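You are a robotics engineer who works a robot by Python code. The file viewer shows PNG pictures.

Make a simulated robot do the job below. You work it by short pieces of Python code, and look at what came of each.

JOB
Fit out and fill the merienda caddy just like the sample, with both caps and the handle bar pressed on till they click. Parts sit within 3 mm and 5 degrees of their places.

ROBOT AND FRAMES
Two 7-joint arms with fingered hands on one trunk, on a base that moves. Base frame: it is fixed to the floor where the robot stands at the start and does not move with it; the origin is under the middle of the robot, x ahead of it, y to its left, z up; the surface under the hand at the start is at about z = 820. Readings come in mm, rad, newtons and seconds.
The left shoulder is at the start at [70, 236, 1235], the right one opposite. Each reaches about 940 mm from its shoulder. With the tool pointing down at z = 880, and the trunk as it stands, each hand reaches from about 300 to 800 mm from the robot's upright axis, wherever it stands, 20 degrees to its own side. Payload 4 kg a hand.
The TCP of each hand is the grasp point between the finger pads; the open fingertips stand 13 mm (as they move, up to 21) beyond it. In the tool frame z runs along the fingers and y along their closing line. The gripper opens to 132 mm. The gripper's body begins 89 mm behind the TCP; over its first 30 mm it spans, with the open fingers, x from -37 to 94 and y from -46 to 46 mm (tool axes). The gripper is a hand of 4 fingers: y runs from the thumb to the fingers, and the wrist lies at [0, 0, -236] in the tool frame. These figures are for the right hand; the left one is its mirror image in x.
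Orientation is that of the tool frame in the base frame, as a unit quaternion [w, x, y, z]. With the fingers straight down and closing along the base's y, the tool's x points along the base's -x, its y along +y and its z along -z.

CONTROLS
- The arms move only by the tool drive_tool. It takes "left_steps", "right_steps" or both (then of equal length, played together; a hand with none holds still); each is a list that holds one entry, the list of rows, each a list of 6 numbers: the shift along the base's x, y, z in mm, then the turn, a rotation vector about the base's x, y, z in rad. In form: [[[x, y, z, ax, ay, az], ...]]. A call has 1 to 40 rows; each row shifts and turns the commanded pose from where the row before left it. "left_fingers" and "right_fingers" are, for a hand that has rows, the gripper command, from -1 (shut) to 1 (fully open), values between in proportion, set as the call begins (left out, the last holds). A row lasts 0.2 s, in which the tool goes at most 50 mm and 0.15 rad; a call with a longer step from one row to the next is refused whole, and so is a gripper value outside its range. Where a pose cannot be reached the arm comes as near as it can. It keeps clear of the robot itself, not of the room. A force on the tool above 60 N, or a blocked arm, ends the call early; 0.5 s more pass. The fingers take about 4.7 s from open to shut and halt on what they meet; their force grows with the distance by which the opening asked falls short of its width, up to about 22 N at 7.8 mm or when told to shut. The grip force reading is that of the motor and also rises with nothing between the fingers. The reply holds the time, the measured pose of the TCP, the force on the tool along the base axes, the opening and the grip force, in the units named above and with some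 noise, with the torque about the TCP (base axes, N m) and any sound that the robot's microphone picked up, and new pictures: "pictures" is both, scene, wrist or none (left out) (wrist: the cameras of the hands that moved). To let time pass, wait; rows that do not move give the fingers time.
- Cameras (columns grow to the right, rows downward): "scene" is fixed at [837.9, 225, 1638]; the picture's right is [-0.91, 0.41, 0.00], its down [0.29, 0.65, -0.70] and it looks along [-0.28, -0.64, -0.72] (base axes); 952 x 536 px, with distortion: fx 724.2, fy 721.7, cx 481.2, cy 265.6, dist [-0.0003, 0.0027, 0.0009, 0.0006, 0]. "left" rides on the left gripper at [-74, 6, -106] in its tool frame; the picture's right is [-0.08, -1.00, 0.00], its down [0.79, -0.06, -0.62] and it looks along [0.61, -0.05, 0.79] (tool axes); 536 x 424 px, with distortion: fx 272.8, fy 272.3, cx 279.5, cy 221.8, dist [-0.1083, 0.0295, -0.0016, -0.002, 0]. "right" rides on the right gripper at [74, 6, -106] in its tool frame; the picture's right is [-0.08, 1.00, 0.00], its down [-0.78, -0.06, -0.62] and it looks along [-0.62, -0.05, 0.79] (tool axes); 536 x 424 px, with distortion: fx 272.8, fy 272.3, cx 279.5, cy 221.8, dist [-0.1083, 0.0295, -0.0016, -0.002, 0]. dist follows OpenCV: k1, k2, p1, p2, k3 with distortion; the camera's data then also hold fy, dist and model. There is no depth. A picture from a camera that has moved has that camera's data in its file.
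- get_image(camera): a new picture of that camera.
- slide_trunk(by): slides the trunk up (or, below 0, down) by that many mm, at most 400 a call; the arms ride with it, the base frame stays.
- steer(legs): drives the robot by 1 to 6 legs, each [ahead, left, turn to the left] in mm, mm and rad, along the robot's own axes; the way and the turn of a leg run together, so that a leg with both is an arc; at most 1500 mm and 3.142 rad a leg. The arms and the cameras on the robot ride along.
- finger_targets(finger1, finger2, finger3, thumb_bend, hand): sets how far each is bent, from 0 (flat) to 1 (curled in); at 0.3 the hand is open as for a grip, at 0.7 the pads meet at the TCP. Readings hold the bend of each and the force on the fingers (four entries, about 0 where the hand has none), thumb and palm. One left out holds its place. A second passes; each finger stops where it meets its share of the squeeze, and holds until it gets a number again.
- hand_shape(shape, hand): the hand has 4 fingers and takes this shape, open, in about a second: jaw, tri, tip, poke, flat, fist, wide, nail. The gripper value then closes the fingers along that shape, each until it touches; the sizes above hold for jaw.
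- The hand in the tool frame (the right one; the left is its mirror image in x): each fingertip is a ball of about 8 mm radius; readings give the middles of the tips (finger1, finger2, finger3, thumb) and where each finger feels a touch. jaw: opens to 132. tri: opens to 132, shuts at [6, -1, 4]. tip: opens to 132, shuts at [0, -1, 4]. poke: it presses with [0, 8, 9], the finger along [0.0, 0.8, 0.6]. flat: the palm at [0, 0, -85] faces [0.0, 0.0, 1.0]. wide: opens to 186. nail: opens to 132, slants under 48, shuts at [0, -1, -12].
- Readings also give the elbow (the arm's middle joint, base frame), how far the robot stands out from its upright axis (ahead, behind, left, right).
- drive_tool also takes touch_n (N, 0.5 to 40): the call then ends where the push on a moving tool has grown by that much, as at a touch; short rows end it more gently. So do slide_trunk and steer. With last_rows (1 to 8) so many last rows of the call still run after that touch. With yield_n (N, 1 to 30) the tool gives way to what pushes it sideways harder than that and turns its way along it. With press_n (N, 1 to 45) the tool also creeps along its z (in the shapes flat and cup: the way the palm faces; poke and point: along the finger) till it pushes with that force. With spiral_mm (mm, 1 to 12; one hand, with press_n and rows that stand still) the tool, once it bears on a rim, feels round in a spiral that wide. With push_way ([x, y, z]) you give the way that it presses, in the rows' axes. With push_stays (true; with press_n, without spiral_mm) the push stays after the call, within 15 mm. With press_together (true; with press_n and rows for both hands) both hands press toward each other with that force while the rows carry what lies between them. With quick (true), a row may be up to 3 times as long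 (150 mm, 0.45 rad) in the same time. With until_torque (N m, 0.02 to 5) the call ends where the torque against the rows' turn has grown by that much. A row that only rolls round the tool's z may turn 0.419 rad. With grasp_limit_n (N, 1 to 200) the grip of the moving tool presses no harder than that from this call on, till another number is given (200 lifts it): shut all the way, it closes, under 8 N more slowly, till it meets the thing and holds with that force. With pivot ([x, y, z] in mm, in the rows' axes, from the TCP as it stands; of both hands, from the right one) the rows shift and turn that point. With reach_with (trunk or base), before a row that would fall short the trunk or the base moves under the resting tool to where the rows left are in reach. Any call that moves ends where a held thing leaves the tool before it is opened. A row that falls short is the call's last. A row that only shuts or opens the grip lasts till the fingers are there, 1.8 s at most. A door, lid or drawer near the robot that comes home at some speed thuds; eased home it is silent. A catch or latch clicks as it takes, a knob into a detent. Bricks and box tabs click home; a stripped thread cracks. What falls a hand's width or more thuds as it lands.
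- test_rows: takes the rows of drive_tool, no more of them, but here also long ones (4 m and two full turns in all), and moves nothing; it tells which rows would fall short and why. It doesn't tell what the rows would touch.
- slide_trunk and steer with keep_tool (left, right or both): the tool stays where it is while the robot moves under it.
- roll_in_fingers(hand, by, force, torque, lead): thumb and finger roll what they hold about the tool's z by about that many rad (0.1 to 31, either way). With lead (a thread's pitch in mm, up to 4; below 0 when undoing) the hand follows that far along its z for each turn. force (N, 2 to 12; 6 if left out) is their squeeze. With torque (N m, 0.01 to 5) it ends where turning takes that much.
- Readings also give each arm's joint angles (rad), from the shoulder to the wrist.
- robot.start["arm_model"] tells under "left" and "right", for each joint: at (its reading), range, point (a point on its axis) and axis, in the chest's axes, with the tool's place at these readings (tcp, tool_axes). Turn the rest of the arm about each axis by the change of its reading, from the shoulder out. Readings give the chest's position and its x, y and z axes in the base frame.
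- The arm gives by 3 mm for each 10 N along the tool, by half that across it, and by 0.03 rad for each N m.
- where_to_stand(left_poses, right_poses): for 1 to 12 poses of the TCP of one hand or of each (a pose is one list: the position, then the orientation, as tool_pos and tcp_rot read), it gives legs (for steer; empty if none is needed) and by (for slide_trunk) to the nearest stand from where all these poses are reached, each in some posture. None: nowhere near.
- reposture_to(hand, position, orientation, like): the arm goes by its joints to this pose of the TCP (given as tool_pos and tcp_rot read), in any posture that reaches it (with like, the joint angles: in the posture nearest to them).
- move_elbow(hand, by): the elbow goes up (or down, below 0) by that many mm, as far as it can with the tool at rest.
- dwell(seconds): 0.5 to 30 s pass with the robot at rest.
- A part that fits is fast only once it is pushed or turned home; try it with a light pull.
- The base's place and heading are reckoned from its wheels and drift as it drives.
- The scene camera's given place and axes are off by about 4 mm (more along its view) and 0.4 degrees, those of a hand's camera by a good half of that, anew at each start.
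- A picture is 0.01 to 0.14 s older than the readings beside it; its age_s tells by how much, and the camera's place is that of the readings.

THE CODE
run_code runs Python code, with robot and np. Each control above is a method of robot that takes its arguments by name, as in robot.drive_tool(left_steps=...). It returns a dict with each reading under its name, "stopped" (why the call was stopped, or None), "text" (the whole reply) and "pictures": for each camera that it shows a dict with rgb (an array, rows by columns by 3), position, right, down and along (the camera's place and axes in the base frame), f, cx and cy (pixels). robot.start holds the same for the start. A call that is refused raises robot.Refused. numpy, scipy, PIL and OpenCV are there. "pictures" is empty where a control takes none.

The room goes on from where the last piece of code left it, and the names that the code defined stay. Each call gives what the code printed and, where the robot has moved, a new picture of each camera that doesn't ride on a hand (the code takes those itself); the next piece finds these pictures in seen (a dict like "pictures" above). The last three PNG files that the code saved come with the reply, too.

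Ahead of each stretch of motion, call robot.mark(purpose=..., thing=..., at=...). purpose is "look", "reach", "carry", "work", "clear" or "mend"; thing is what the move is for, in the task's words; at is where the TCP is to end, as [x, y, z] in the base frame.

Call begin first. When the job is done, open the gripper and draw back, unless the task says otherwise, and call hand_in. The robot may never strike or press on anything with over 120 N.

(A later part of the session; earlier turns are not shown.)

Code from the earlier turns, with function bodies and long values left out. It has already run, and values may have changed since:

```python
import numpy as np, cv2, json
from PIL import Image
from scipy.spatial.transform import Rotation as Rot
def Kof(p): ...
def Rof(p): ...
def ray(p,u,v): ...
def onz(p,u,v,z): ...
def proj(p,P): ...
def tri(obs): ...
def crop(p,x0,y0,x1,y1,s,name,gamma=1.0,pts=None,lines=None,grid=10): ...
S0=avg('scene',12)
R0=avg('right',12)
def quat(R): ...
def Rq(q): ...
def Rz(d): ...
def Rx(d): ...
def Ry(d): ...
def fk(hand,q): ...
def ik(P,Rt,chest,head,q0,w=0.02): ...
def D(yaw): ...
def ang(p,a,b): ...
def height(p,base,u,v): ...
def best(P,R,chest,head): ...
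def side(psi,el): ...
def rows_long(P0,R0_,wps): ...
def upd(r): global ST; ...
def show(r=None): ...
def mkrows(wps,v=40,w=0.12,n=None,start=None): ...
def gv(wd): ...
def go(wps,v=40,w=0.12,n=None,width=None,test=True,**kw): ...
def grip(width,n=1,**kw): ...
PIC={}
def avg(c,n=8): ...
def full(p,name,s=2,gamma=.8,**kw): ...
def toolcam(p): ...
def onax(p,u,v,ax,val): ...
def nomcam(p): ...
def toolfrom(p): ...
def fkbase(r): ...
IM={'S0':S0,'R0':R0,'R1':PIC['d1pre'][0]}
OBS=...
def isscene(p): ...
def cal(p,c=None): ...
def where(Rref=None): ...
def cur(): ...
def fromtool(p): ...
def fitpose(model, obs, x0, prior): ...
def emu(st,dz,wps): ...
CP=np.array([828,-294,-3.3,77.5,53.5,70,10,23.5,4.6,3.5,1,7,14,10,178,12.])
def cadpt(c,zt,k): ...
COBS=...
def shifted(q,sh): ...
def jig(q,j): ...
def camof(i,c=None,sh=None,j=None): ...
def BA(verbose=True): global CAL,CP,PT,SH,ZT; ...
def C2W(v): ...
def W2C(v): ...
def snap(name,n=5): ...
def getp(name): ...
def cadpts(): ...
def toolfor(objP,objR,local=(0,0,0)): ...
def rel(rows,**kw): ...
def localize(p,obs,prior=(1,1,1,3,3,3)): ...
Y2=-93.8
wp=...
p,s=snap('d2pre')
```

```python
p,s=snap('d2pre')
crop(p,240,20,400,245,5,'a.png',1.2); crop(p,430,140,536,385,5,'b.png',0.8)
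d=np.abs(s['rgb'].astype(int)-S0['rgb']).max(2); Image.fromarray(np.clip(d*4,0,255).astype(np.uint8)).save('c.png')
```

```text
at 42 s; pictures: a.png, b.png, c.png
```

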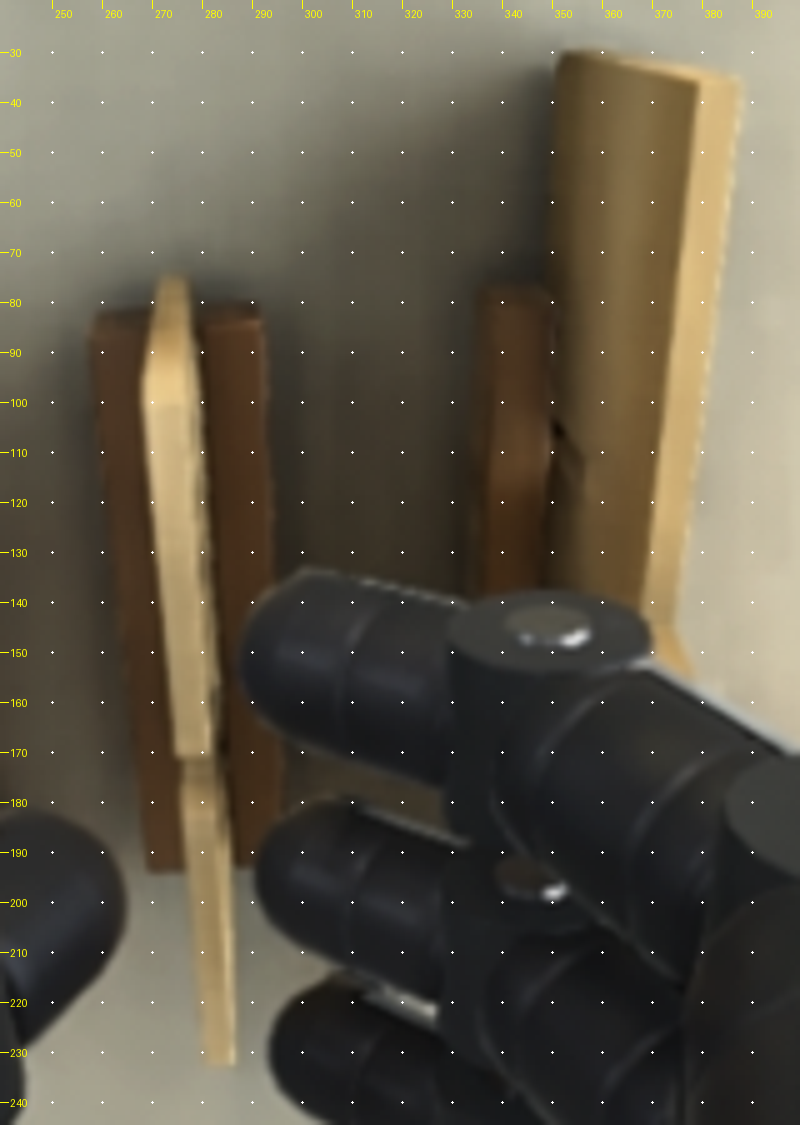

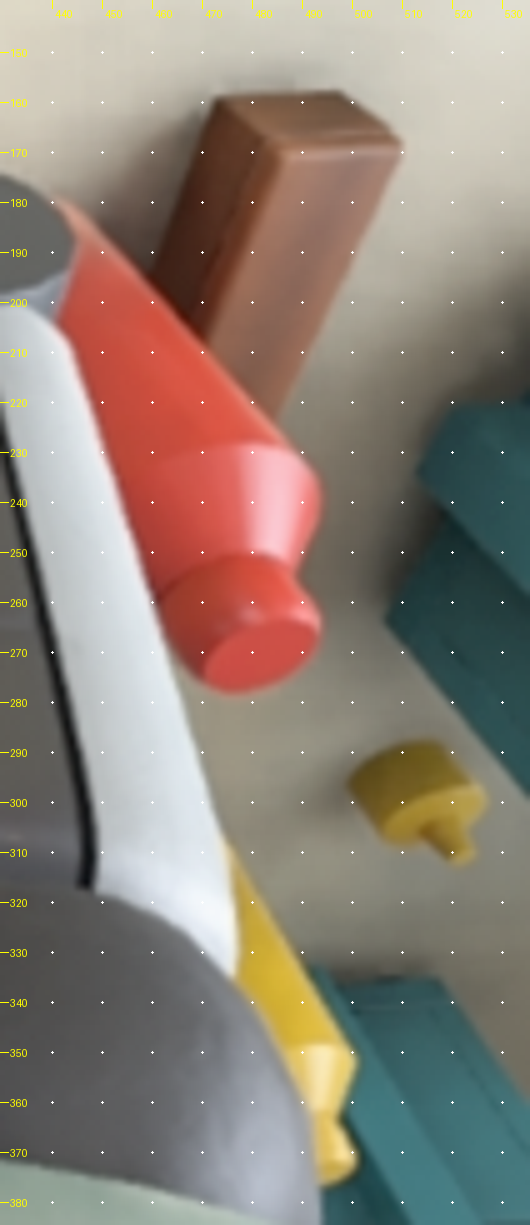

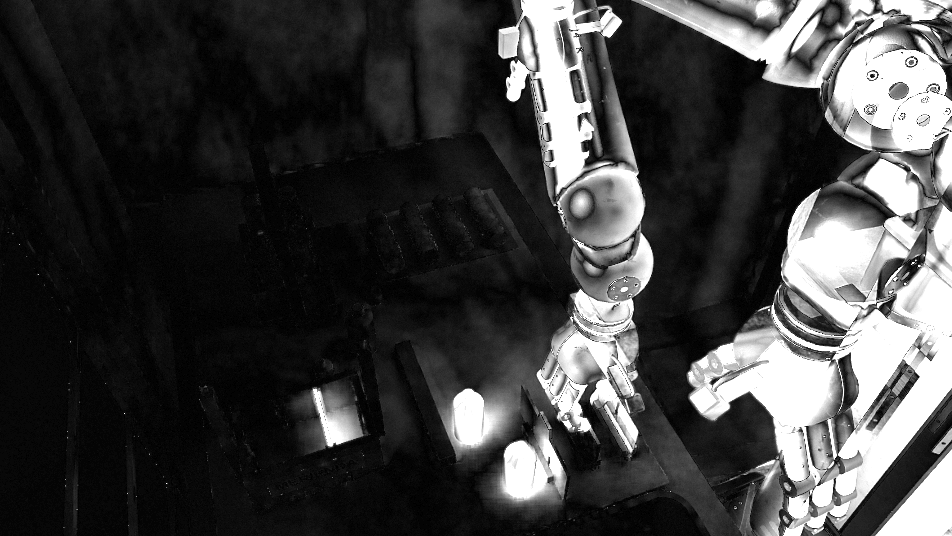

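```python
IM['R5']=PIC['d2pre'][0]; IM['R6']=PIC['d1in6'][0]; IM['S1']=PIC['d2pre'][1]
for k,uv in {'d2s+':(278,170.7),'d2-t':(283.7,232.5),'d3+t':(383.5,35.5),'bar++top':(510.3,168),'bar-+top':(486,169.5),'bar-+b':(472.5,159)}.items(): OBS[k].append(('R5',)+uv)
OBS['rbot2']=[('R5',481.8,270.3),('S1',468.5,393.7)]; OBS['ycaptip']=[('R5',522.3,311.3),('S0',322,359.8)]
COBS['R5']={('bo',-1,-1):(506.5,264),('pb',-1,1,-1):(513,234),('pb',-1,1,1):(520.5,220.5)}
COBS['R6']={('to',-1,-1):(414.5,75.5),('ti',-1,-1):(386,105.5),('ry',-1,1,-1):(158.5,136.5),('ry',-1,-1,1):(255,125.5),('ry',-1,-1,-1):(281.5,123.3),('ry',1,-1,1):(275.7,279),('ry',1,-1,-1):(293,277),('ry',1,1,-1):(209.3,284)}
COBS['S0'][('ti',-1,1)]=(368,434); COBS['R4'].pop(('bo',1,-1))
BA()
p,s=getp('d2pre')
print([onz(p,*uv,888.8) for uv in [(272.5,100.5),(278,170.7),(283.7,232.5)]],onz(p,274,74.7,ZT))
crop(s,440,375,500,455,10,'a.png',0.8,pts=[PT['rbot2']])
```

```text
CAL [ 7.1  1.5  2.2 -7.4 -1.8  1.6  0.5  1.8 -2.8  5.2  0.3 -0.5] ZT 833.5612469895689 SH [-3.18, -6.28, -0.32] tip rms 0.19627590546002197
{'cx': 827.27, 'cy': -291.56, 'yaw': -3.03, 'A': 77.05, 'B': 53.73, 'H': 68.56, 'W': 9.8, 'G': 23.03, 'r': 4.78, 'rd': 3.16, 'rh': -0.63, 'F': 9.07, 'PW': 13.49, 'PY': 8.61, 'PH': 172.24, 'PG': 13.52}
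S0 None (np.float64(0.32), [('leaf-+', array([ 0. , -1.3]))])
R0 [-0.   0.4  0.1 -0.3 -0.9 -1.1] (np.float64(0.33), [])
R1 [-0.3  0.2 -0.4 -0.1  1.3  2. ] (np.float64(0.18), [])
R2 [-0.1 -0.2  0.2  0.7 -0.4 -0.1] (np.float64(0.16), [])
R3 [ 0.5 -0.4  0.6  0.7  3.4 -1. ] (np.float64(0.35), [])
R4 [ 0.  -0.   0.3  0.7  0.8  1.5] (np.float64(0.4), [(('to', 1, -1), array([-0.5,  1. ])), (('pt', 1, 0, -1), array([1.4, 0.3]))])
R5 [ 0.3 -0.1 -0.   1.7  2.  -0.7] (np.float64(0.31), [('bar-+b', array([1.2, 0.2]))])
R6 [-0.3  0.1 -1.  -0.4 -0.3 -0.6] (np.float64(0.34), [])
S1 None (np.float64(0.16), [])
{'leaf++': [656.7, -533.3, 833.6], 'leaf-+': [429.3, -517.0, 833.6], 'leaf--': [419.3, -660.9, 834.0], 'ybottop': [718.0, -424.4, 916.4], 'samp-+bot': [731.7, -512.4, 833.9], 'samp-+top': [731.6, -509.6, 903.7], 'samp--top': [721.5, -664.3, 901.3], 'bar+-top': [680.0, -398.8, 848.7], 'bar--top': [659.3, -397.9, 849.1], 'redcaptip': [674.5, -509.4, 853.7], 'd1+t': [470.7, -125.8, 888.8], 'd1-t': [465.1, -210.5, 888.2], 'd1-b': [464.7, -212.6, 833.4], 'd1s-': [467.8, -172.0, 888.5], 'd1s+': [468.2, -164.4, 888.6], 'd2-t': [515.2, -213.9, 888.4], 'd2+t': [520.8, -129.1, 888.9], 'd2s-': [517.6, -175.5, 889.3], 'd2s+': [518.1, -167.9, 888.9], 'd3-t': [563.5, -241.5, 888.5], 'd3+t': [572.5, -109.1, 889.4], 'tab-': [566.6, -188.2, 905.4], 'tab+': [568.1, -162.3, 905.7], 'tab+b': [568.6, -158.2, 888.5], 'rbottop': [613.0, -149.7, 916.6], 'bar-+b': [669.6, -206.6, 832.6], 'bar++top': [690.5, -208.7, 848.3], 'bar-+top': [670.1, -207.4, 848.8], 'rbot2': [638.0, -238.0, 917.2], 'ycaptip': [779.1, -406.3, 857.0]}
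[array([ 520.9, -130.2,  888.8]), array([ 517.9, -167.9,  888.8]), array([ 515. , -213.5,  888.8])] [ 520.7 -128.   833.6]
at 42 s; pictures: a.png
```

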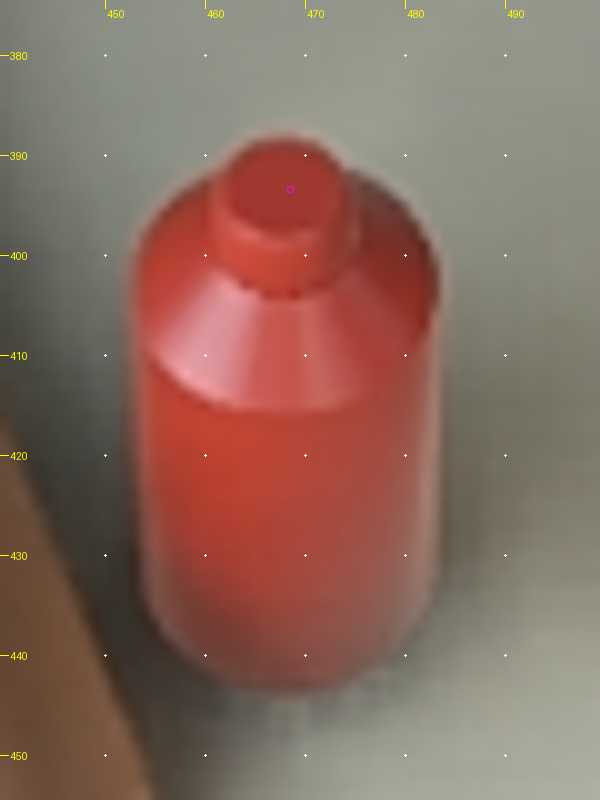

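```python
go([([518.0,-171.5,900],D(Y2)),([518.0,-171.5,881.5],D(Y2))],v=15)
p,s=snap('d2at'); crop(p,180,60,400,290,4,'a.png',1.0,pts=[PT[k] for k in PT if k[:2]=='d2'])
tc=cal(nomcam(R0)); print(proj(tc,[[0,0,-7],[42,0,-7]]))
```

```text
t 43.3 stop: None | P [519.2, -172.0, 882.1] q [0.0, 0.729, 0.684, 0.0] F [0.8, 0.6, -0.6] T [-0.01, 0.02, 0.0] w 13.6 g 0.1
   tips [[23.2, 13.8, 4.9], [-0.3, 14.0, 5.1], [-22.9, 14.4, 4.6], [-0.8, -16.6, 2.8]] ff [0.1, 0.1, 0.1, 0.0, 0.1, 0.0] q [0.209, 1.819, -0.969, 2.414, -0.85, -0.346, 2.909] chest [79.7, -1.1, 1315.8]
   extra {"right joints allow a turn about the tool's z of": [0.0, -5.934]}
[[277.6 210.8]
 [268.3 120.4]]
at 43 s; pictures: scene, a.png
```

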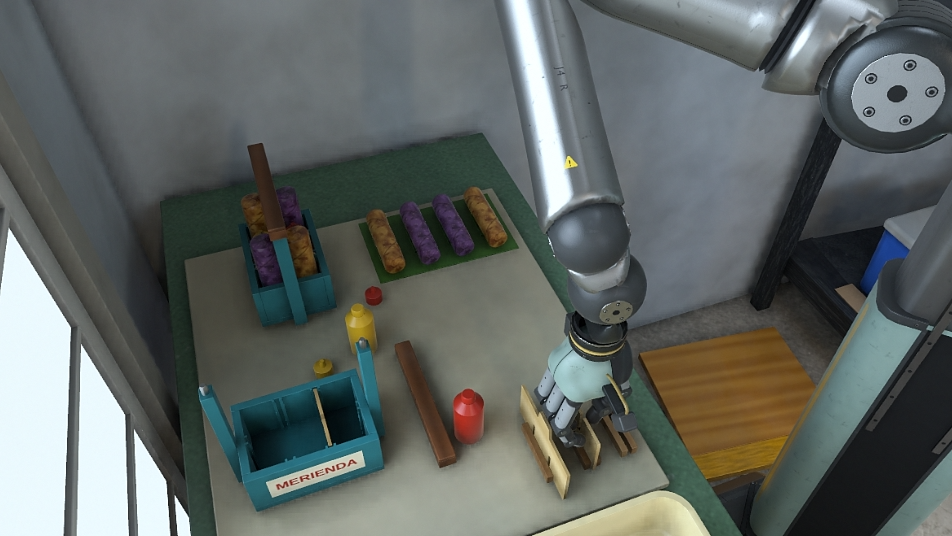

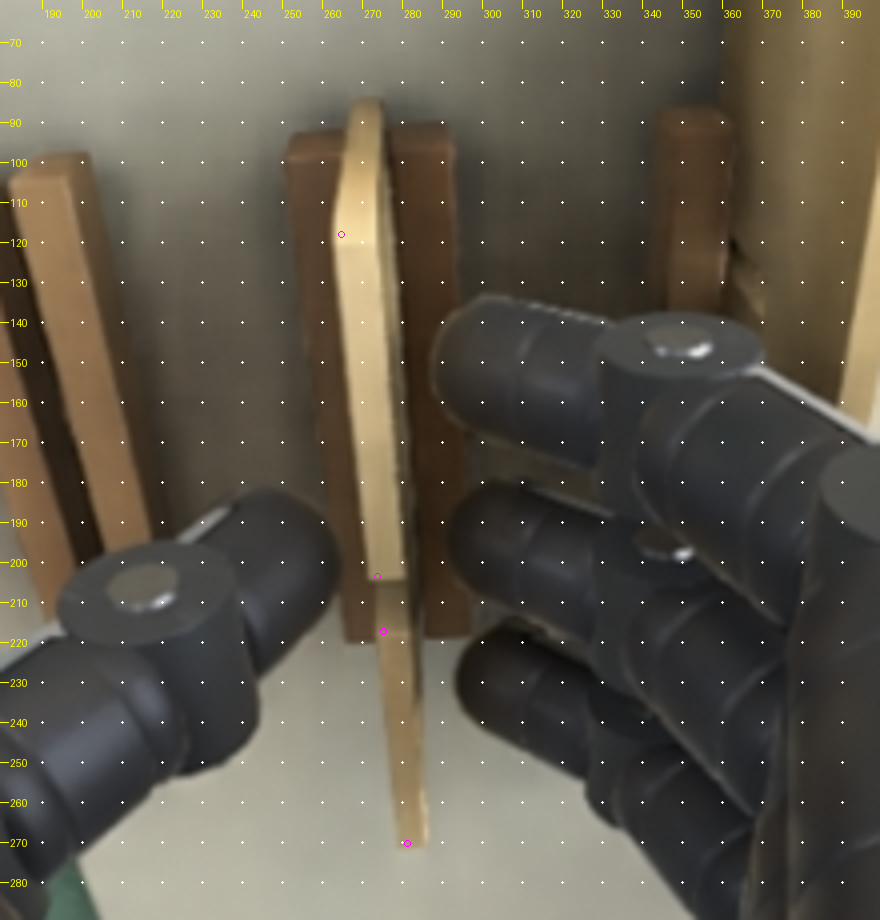

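```python
def tst(wp,**k): 
    rows=mkrows(wp,**k); return len(rows),robot.test_rows(right_steps=[rows])['text'].split('\n')[0]
grip(0,n=3,grasp_limit_n=18)
P,R=cur()
Rt=Ry(-4)@D(-93)
wp=[(P+[0,0,25],R),([529,-195,955],R),([548,-205,980],R),([660,-185,992],R),([800,-190,990],Rt),([832,-255,982],Rt),([842,-292,970],Rt)]
print(tst(wp,v=32))
robot.mark(purpose='carry',thing='second short divider',at=[850,-293,893])
go(wp,v=32)
p,s=snap('d2over'); full(p,'a.png',pts=cadpts()); crop(p,180,20,400,290,4,'b.png',0.6,pts=cadpts()); crop(s,230,340,350,480,7,'c.png',0.6,pts=cadpts())
```

```text
t 44.9 stop: None | P [519.5, -171.9, 882.2] q [0.001, 0.729, 0.684, 0.001] F [0.7, 1.1, -1.4] T [0.01, 0.0, 0.0] w 1.4 g 17.6
   tips [[23.6, 6.6, 5.8], [0.1, 7.3, 4.4], [-23.2, 6.9, 5.0], [-0.5, -8.9, 3.3]] ff [5.6, 4.6, 5.7, 0.1, 15.6, 0.1] q [0.209, 1.819, -0.969, 2.414, -0.85, -0.347, 2.911] chest [79.8, -1.1, 1315.8]
   extra {'right_mean force': [0.29, 0.14, 0.08], 'right_touch': [[23.5, 1.1, 4.5], [0.3, 1.5, 5.2], [-24.1, 1.1, 4.8], [0.5, -2.9, 2.9]], "right joints allow a turn about the tool's z of": [0.0, -5.934]}
(17, 'every row is in reach')
t 49.4 stop: None | P [842.5, -291.7, 970.1] q [0.021, 0.726, 0.687, 0.026] F [0.0, 0.4, 0.8] T [-0.03, 0.02, -0.01] w 1.4 g 18.3
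   tips [[23.6, 6.6, 5.8], [0.1, 7.3, 4.4], [-23.2, 6.9, 5.0], [-0.5, -8.9, 3.3]] ff [5.4, 4.9, 5.6, 0.1, 16.4, 0.0] q [-0.408, 1.829, -0.089, 1.3, -1.072, 0.325, 2.213] chest [79.9, -1.4, 1314.4]
   extra {'right_touch': [[22.7, 1.2, 3.8], [0.5, 0.4, 3.9], [-23.9, 1.1, 5.6], [-0.4, -2.5, 2.3]], "right joints allow a turn about the tool's z of": [0.873, -6.283]}
at 49 s; pictures: scene, a.png, b.png, c.png
```

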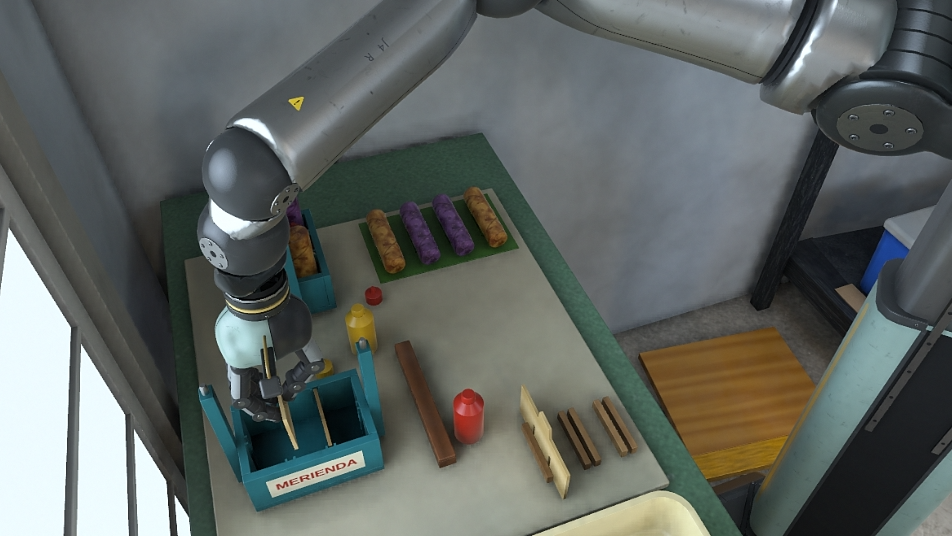

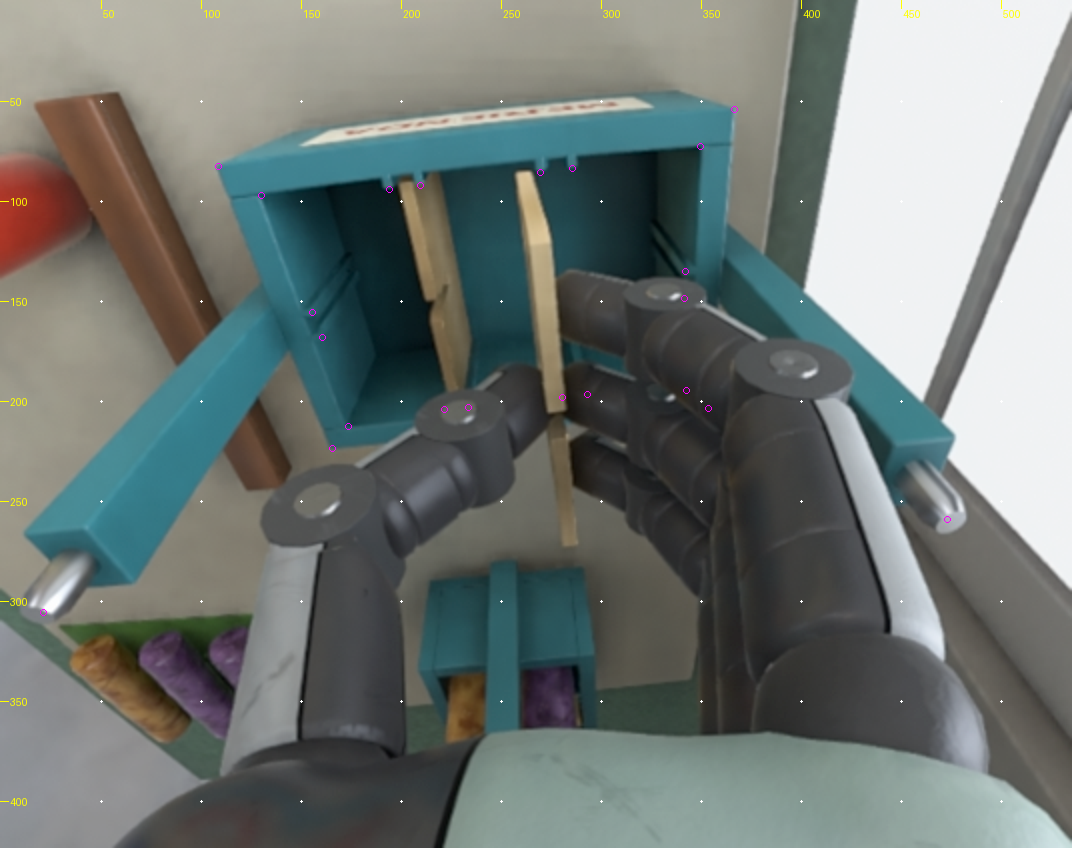

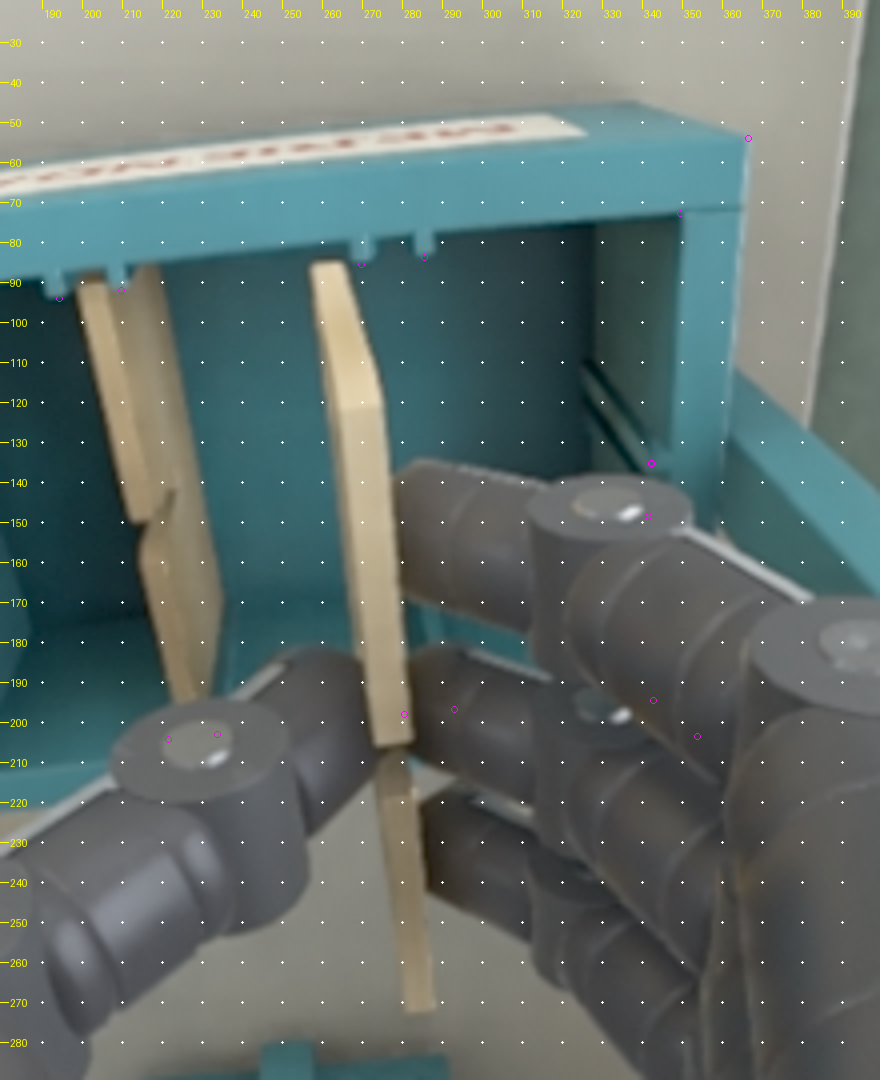

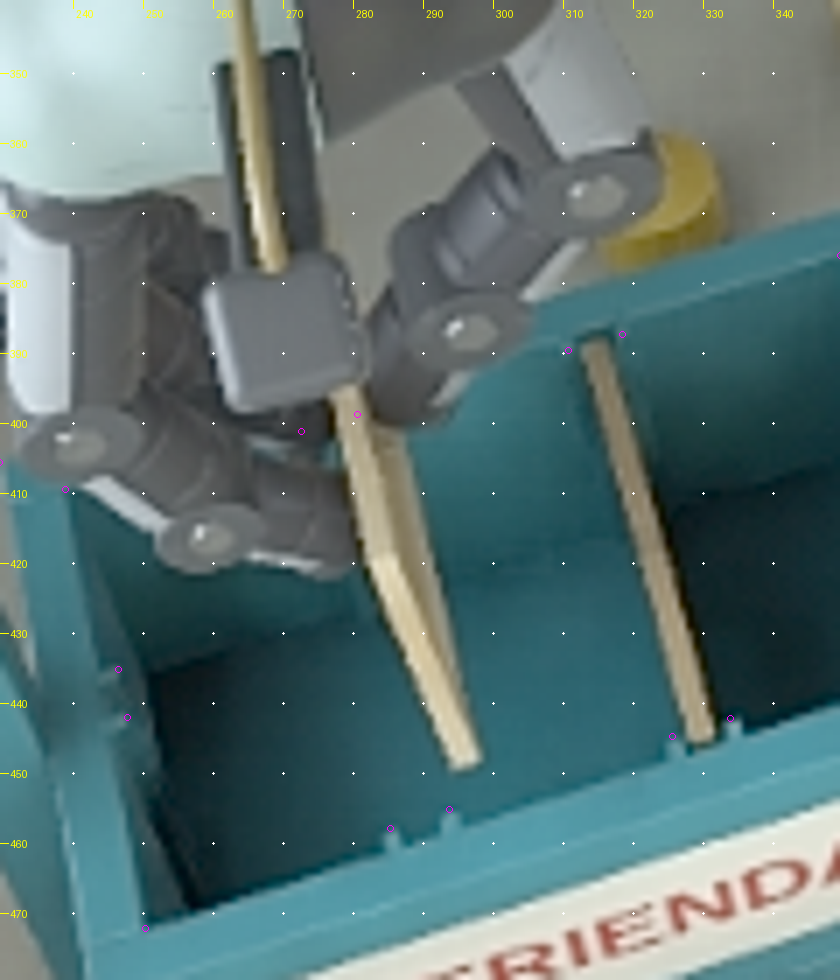

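```python
pa,_=getp('d2at')
for n,uv,z in [('nb',(271,84.3),831.5),('nt',(268,120.7),888.8),('ns',(276,204.3),888.8),('fs',(277.7,217.3),888.8),('ft',(282.5,271.3),888.8)]: print(n,pa['R'].T@(onz(pa,*uv,z)-pa['P']))
SD={k:np.array(v,float) for k,v in {'nb':[43.2,0,57.3],'nt':[41.8,0,0],'ns':[3.7,0,0],'fs':[-3.7,0,0],'ft':[-42.5,0,0],'fb':[-43.2,0,57.3]}.items()}
P,R=p['P'],p['R']
o=[(p,P,R,n,u,v,.5) for n,u,v in [('nb',261.5,84.7),('nt',270,121),('ns',277.7,205.3),('fs',280,218),('ft',284.3,272.2)]]+[(s,P,R,'nb',296.2,449.2,1.),(s,P,R,'nt',284.3,419.3,1.5)]
ht,hR=fitpose(SD,o,np.array([0,-1,-7,4,0,0.]),np.array([2,1,1,10,.7,3.]))
Pt,Rt=toolfor(C2W([CP[7],43.9-2,CP[5]+3]),Rz(CP[2])@Rx(-2.5)@D(-90),SD['nb']); print(Pt,np.degrees(Rot.from_matrix(Rt@R.T).as_rotvec()))
go([(Pt+[-.5,0,6],Rt),(Pt,Rt)],v=8); where(Rt)
p,s=snap('d2near'); crop(p,180,20,400,290,4,'a.png',0.6,pts=cadpts()); crop(s,230,360,350,490,8,'b.png',0.6,pts=cadpts())
```

```text
nb [43.6 -0.2 50.6]
nt [41.8 -0.1 -6.7]
ns [ 3.5 -0.4 -6.7]
fs [-4.  -0.3 -6.7]
ft [-42.5  -0.7  -6.7]
pose [0.36, 0.54, -8.12, 5.92, 0.53, 0.19] res [ 0.   0.4  0.   0.2  0.7 -0.6 -1.4 -0.3  0.3 -0.1 -0.4 -1.1 -0.5 -0.5]
[ 850.6 -292.3  956.1] [-3.5 -1.9  0.4]
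t 50.7 stop: None | P [848.8, -293.4, 954.8] q [0.057, 0.723, 0.688, 0.019] F [-0.6, 0.4, -0.3] T [-0.01, 0.0, -0.01] w 1.6 g 18.0
   tips [[23.6, 6.6, 5.8], [0.1, 7.3, 4.4], [-23.2, 6.9, 5.0], [-0.5, -8.9, 3.3]] ff [5.3, 4.7, 5.5, 0.0, 16.3, 0.0] q [-0.504, 1.843, -0.04, 1.325, -1.018, 0.253, 2.262] chest [79.9, -1.5, 1314.4]
   extra {'right_touch': [[23.0, 0.6, 3.7], [0.0, 1.0, 4.8], [-22.8, 0.8, 4.9], [0.2, -3.4, 2.8]], "right joints allow a turn about the tool's z of": [0.873, -6.283]}
world TCP [ 848.8 -293.4  954.8] [0.1, -0.33, -0.12]
at 51 s; pictures: scene, a.png, b.png
```

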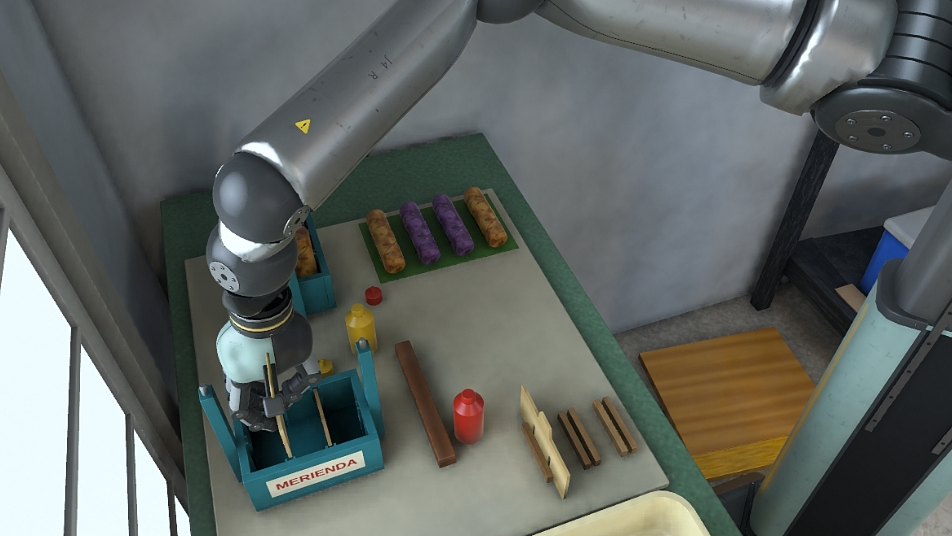

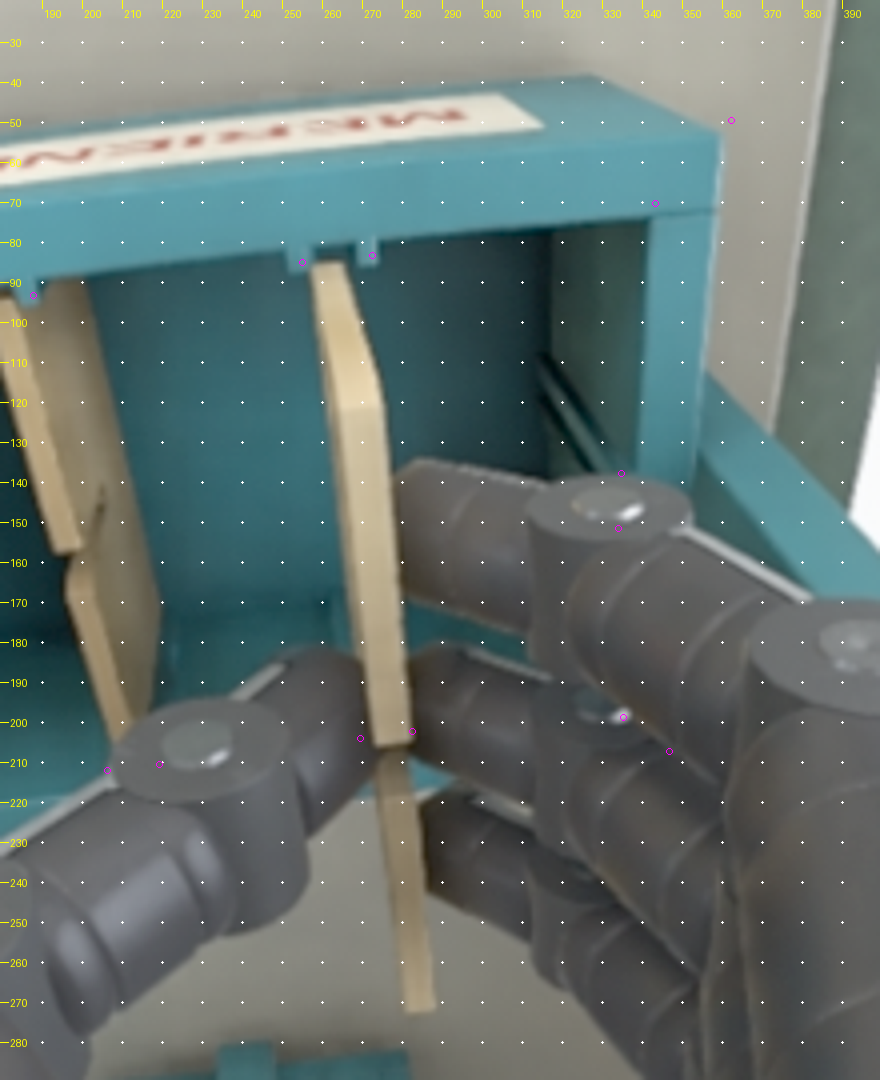

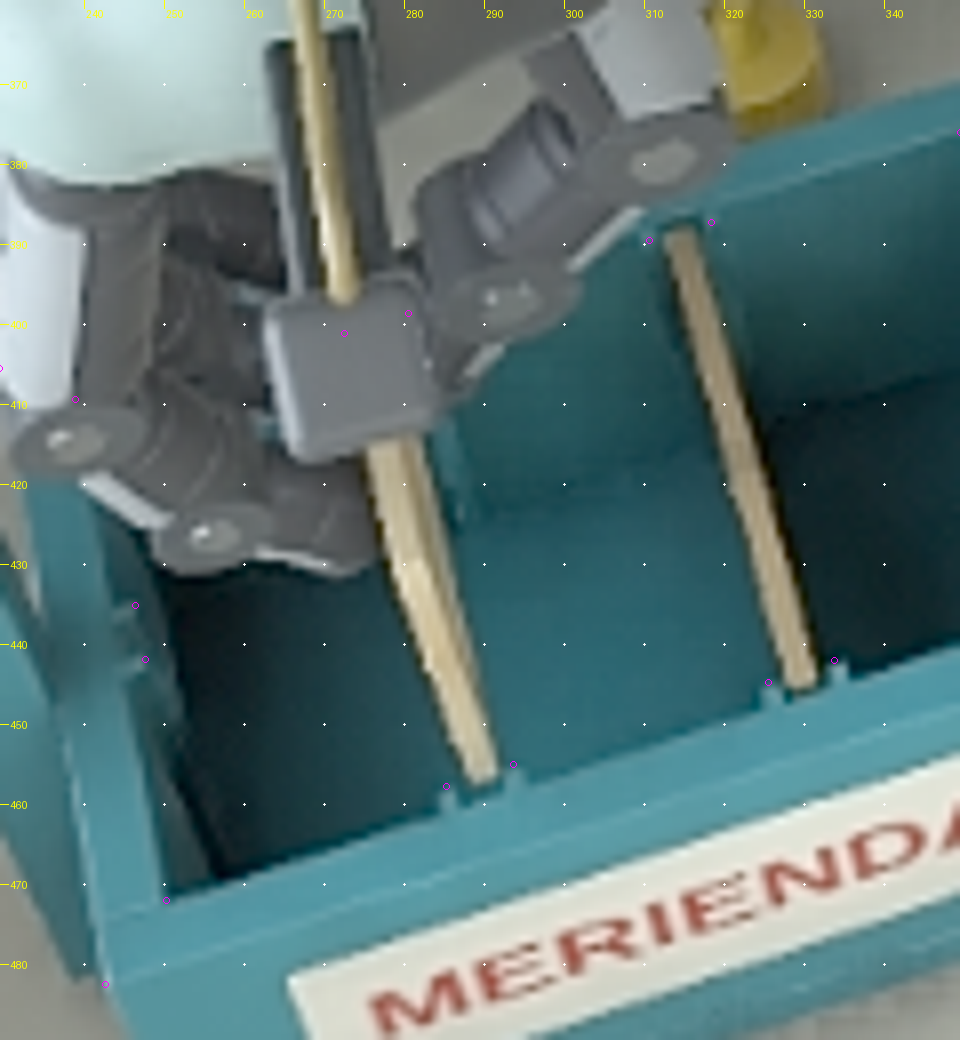

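```python
rel([[0.6,0.6,-1.5],[0,0.4,-1.3],[0.1,1.4,0],[0,0,-.3],[0,0,-2],[0,0,-2],[0,0,-2]]+[[0,-0.6,-4,0.0105,0,0]]*4+[[0,0,-5]]*6+[[0,0,-2]]*6,touch_n=4.5)
p,s=snap('d2in'); crop(p,140,20,420,330,3,'a.png',0.6,pts=cadpts()); crop(s,230,360,350,490,8,'b.png',0.6,pts=cadpts())
```

```text
t 55.8 stop: stopped in row 23 (right hand): the force on the tool changed by as much as was asked; the commanded pose now lies on the row's line, as far along as the tool got | P [850.1, -293.3, 893.3] q [0.042, 0.724, 0.688, 0.031] F [1.1, -0.7, 0.9] T [0.0, -0.06, -0.02] w 1.5 g 18.0
   tips [[23.6, 6.6, 5.8], [0.2, 7.2, 3.7], [-23.2, 6.9, 5.0], [-0.5, -8.9, 3.3]] ff [6.5, 4.8, 5.9, 0.0, 16.3, 0.1] q [-0.822, 1.834, 0.096, 1.258, -0.819, 0.307, 2.307] chest [79.9, -1.3, 1314.4]
   extra {'right_touch': [[22.4, 1.1, 4.2], [0.3, 1.2, 3.6], [-22.5, 1.2, 4.5], [-0.1, -2.7, 3.5]], "right joints allow a turn about the tool's z of": [0.873, -6.109], 'stopped in row 23 (right hand)': "the force on the tool changed by as much as was asked; the commanded pose now lies on the row's line, as far along as the tool got"}
at 56 s; pictures: scene, a.png, b.png
```

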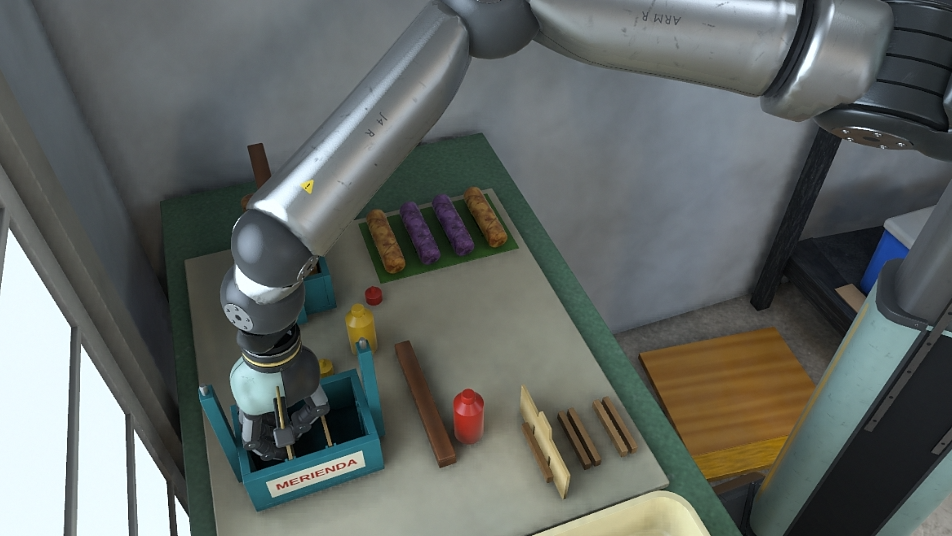

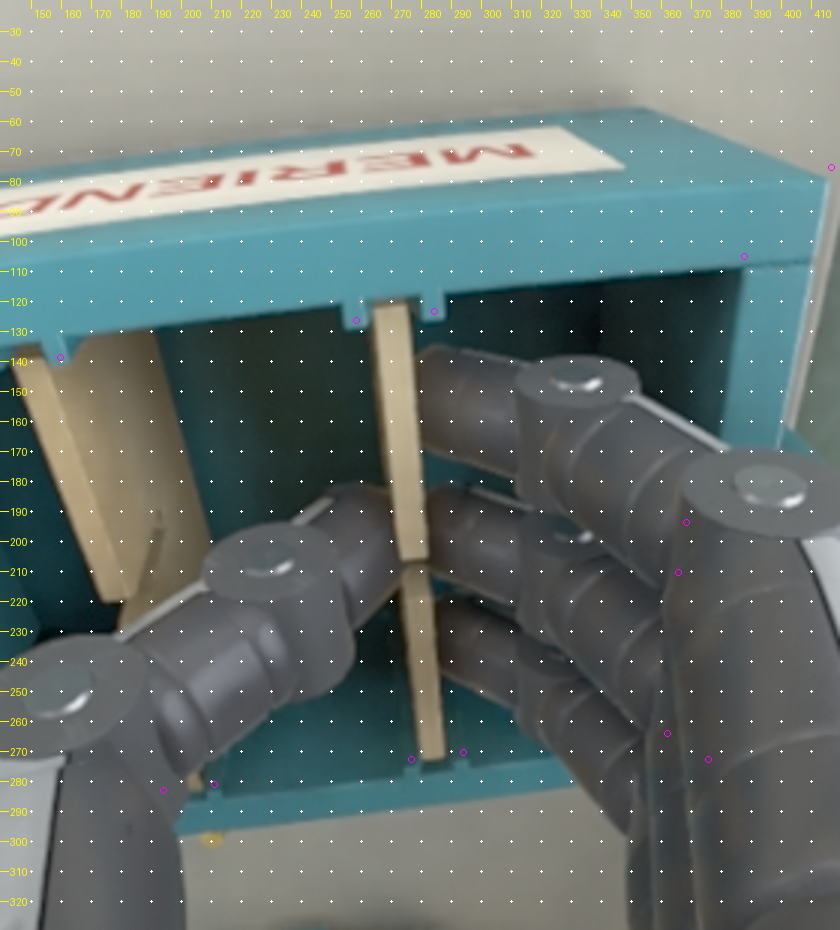

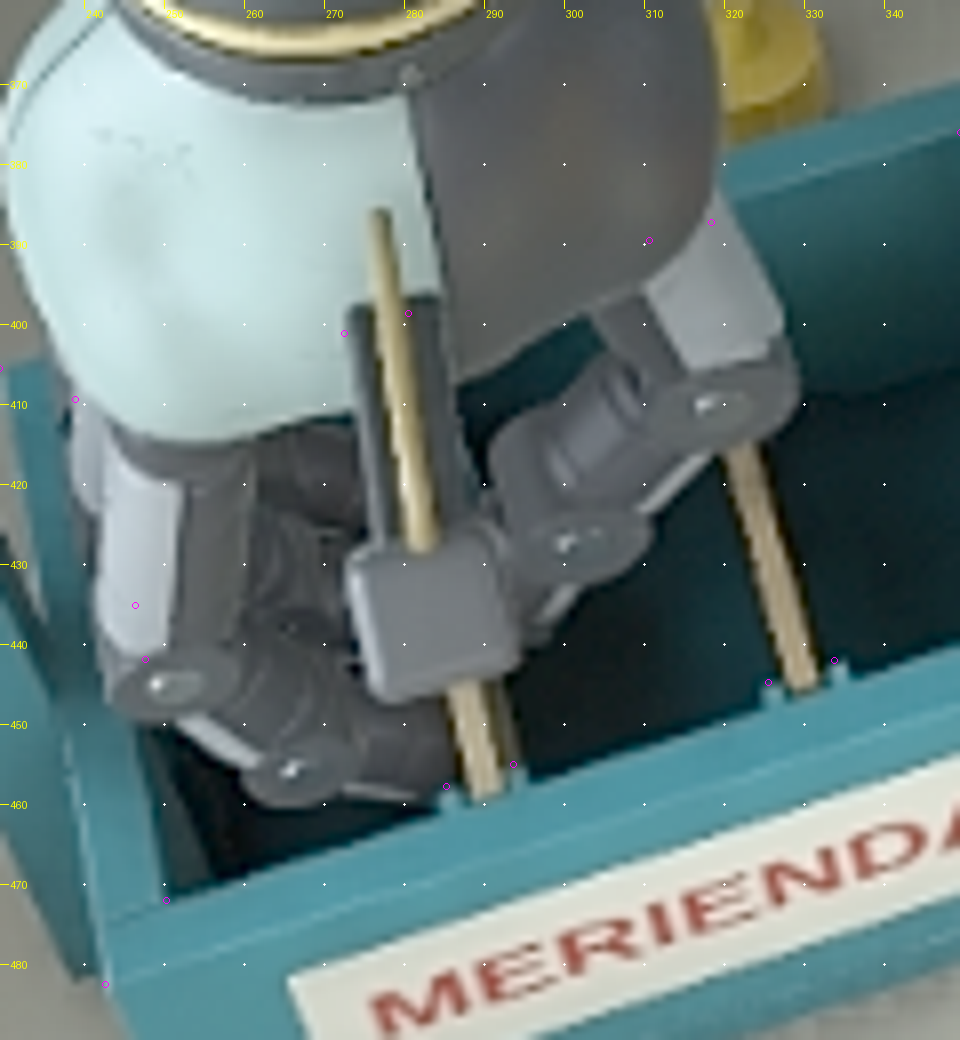

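```python
def intool(cam,st):
    P=np.array(st['right_tool_pos']);R=Rq(st['right_tcp_rot'])
    q=dict(cam); q['position']=R.T@(cam['position']-P)
    for k in ('right','down','along'): q[k]=R.T@cam[k]
    return q
c0=intool(cal(S0),robot.start)
for uv in [(622,20.5),(609,37),(601,30),(613,13)]: print('cam',onax(c0,*uv,1,17))
for uv in [(503.5,58),(503.5,31)]: print('box',onax(c0,*uv,1,8))
for uv in [(498,55),(498,29)]: print('box',onax(c0,*uv,1,-8))
for uv in [(516.5,50),(581.5,55),(521,5),(573,3)]: print('body',onax(c0,*uv,1,25 if uv[1]>20 else 0))
c1=intool(getp('d2in')[1],PIC['d2in'][1]['st'])
for uv in [(275,447),(294,443),(273,430),(291,426)]: print('cam',onax(c1,*uv,0,88))
c2=intool(getp('d1in6')[1],PIC['d1in6'][1]['st'])
for uv in [(310.5,418.7),(323,414.7),(304,403),(318,399),(300,387),(313,383.5)]: print('box',onax(c2,*uv,0,-48))
c3=intool(cal(PIC['d1pre'][1]),PIC['d1pre'][1]['st'])
for uv in [(654,370),(662,364),(656,350),(665,346)]: print('box',onax(c3,*uv,0,-48))
print(tri([(c2,310.5,418.7),(c3,654,370),(c0,498,55)]),tri([(c2,318,399),(c3,665,346),(c0,503.5,31)]))
```

```text
cam [  95.3   17.  -123.6]
cam [  80.    17.  -105.7]
cam [  67.4   17.  -117.4]
cam [  81.1   17.  -135.9]
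box [ -55.6    8.  -104.1]
box [ -56.5    8.  -137.8]
box [-55.1  -8.  -99.7]
box [ -55.7   -8.  -132.6]
body [ -47.9   25.  -121. ]
body [ 38.9  25.  -95.2]
body [ -31.6    0.  -160.1]
body [  35.7    0.  -149.5]
cam [  88.    16.6 -108.7]
cam [  88.    -1.8 -107. ]
cam [  88.    15.8 -138.2]
cam [  88.    -1.1 -137.2]
box [-48.   -7.2 -87.7]
box [-48.    6.2 -87.1]
box [ -48.    -7.  -120.2]
box [ -48.     7.3 -118.8]
box [ -48.    -4.5 -149.7]
box [ -48.     8.4 -148.3]
box [-48.    3.9 -85.1]
box [-48.   12.3 -91.7]
box [ -48.    -0.6 -121.2]
box [ -48.     9.5 -123.3]
(array([ -57. ,   -5.3, -101.6]), [array([ 0.9, -0. ]), array([-0.8, -0.5]), array([-0.5, -0.1])]) (array([ -55.6,    5.5, -134.3]), [array([-3.2, -1.1]), array([ 2.3, -0.1]), array([-0.3,  1.8])])
at 56 s; pictures: none, as the robot has not moved
```

```python
robot.mark(purpose='clear',thing='second short divider',at=[790,-170,975])
grip(13)
R=cur()[1]
go([([847,-293,920],R),([832,-255,960],R),([790,-170,975],D(-93)@Ry(4))],v=32)
r=upd(robot.hand_shape(shape='tip',hand='right')); show(r); print(r['right_bend'])
R3g=D(-93.85)@Ry(8.5)
wp=[([680,-170,970],R3g),([585,-174,952],R3g),([567.5,-175.3,932],R3g)]
print(tst(wp))
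robot.mark(purpose='reach',thing='long divider',at=[567,-175,903])
go(wp,n=16,width=24)
p,s=snap('d3pre'); full(p,'a.png',pts=[PT[k] for k in PT if k[:2] in ('d3','ta')]+[PT['rbot2']]); crop(p,200,20,360,300,4,'b.png',1.1)
```

```text
t 57.3 stop: None | P [850.2, -291.7, 892.7] q [0.041, 0.724, 0.688, 0.031] F [-0.2, 0.1, -0.6] T [0.01, -0.03, 0.01] w 12.3 g 0.1
   tips [[22.7, 13.1, 4.7], [0.6, 14.0, 5.2], [-22.7, 13.9, 4.9], [-0.4, -15.9, 3.5]] ff [0.0, 0.1, 0.0, 0.0, 0.0, 0.0] q [-0.826, 1.836, 0.098, 1.26, -0.819, 0.307, 2.311] chest [79.9, -1.3, 1314.4]
   extra {'right_mean force': [0.48, -0.18, 0.71], "right joints allow a turn about the tool's z of": [0.873, -6.109]}
t 59.3 stop: None | P [789.3, -168.8, 973.9] q [-0.023, 0.725, 0.687, 0.025] F [0.2, 0.3, 0.3] T [-0.01, 0.0, 0.01] w 12.3 g 0.1
   tips [[22.7, 13.1, 4.7], [0.6, 14.0, 5.2], [-22.7, 13.9, 4.9], [-0.4, -15.9, 3.5]] ff [0.0, 0.0, 0.1, 0.0, 0.0, 0.1] q [-0.506, 1.85, 0.127, 1.585, -1.114, 0.276, 2.503] chest [79.8, -1.1, 1314.4]
   extra {"right joints allow a turn about the tool's z of": [0.524, -6.109]}
t 60.2 stop: None | P [789.4, -169.0, 973.8] q [-0.024, 0.726, 0.687, 0.025] F [0.6, 0.4, -0.3] T [0.04, 0.01, -0.01] w 131.4 g 0.1
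   tips [[23.0, 93.4, -5.5], [0.2, 72.8, 7.3], [-23.3, 97.2, -7.8], [0.1, -71.2, 5.1]] ff [0.0, 0.1, 0.0, 0.1, 0.1, 0.1] q [-0.506, 1.85, 0.127, 1.583, -1.112, 0.276, 2.501] chest [79.8, -1.1, 1314.4]
[0.12, 0.31, 0.07, 0.32]
(8, 'every row is in reach')
t 64.5 stop: None | P [569.3, -176.9, 934.5] q [-0.052, 0.727, 0.682, 0.052] F [0.5, 0.5, -0.3] T [0.0, -0.03, 0.01] w 25.5 g 0.1
   tips [[22.5, 100.6, -11.1], [-0.1, 19.7, 4.8], [-23.3, 101.1, -10.2], [-0.5, -21.7, 3.3]] ff [0.1, 0.0, 0.0, 0.1, 0.0, 0.0] q [0.344, 2.053, -1.059, 2.356, -0.644, -0.035, 2.749] chest [79.4, -1.6, 1313.0]
   extra {"right joints allow a turn about the tool's z of": [0.175, -5.76]}
at 65 s; pictures: scene, a.png, b.png
```

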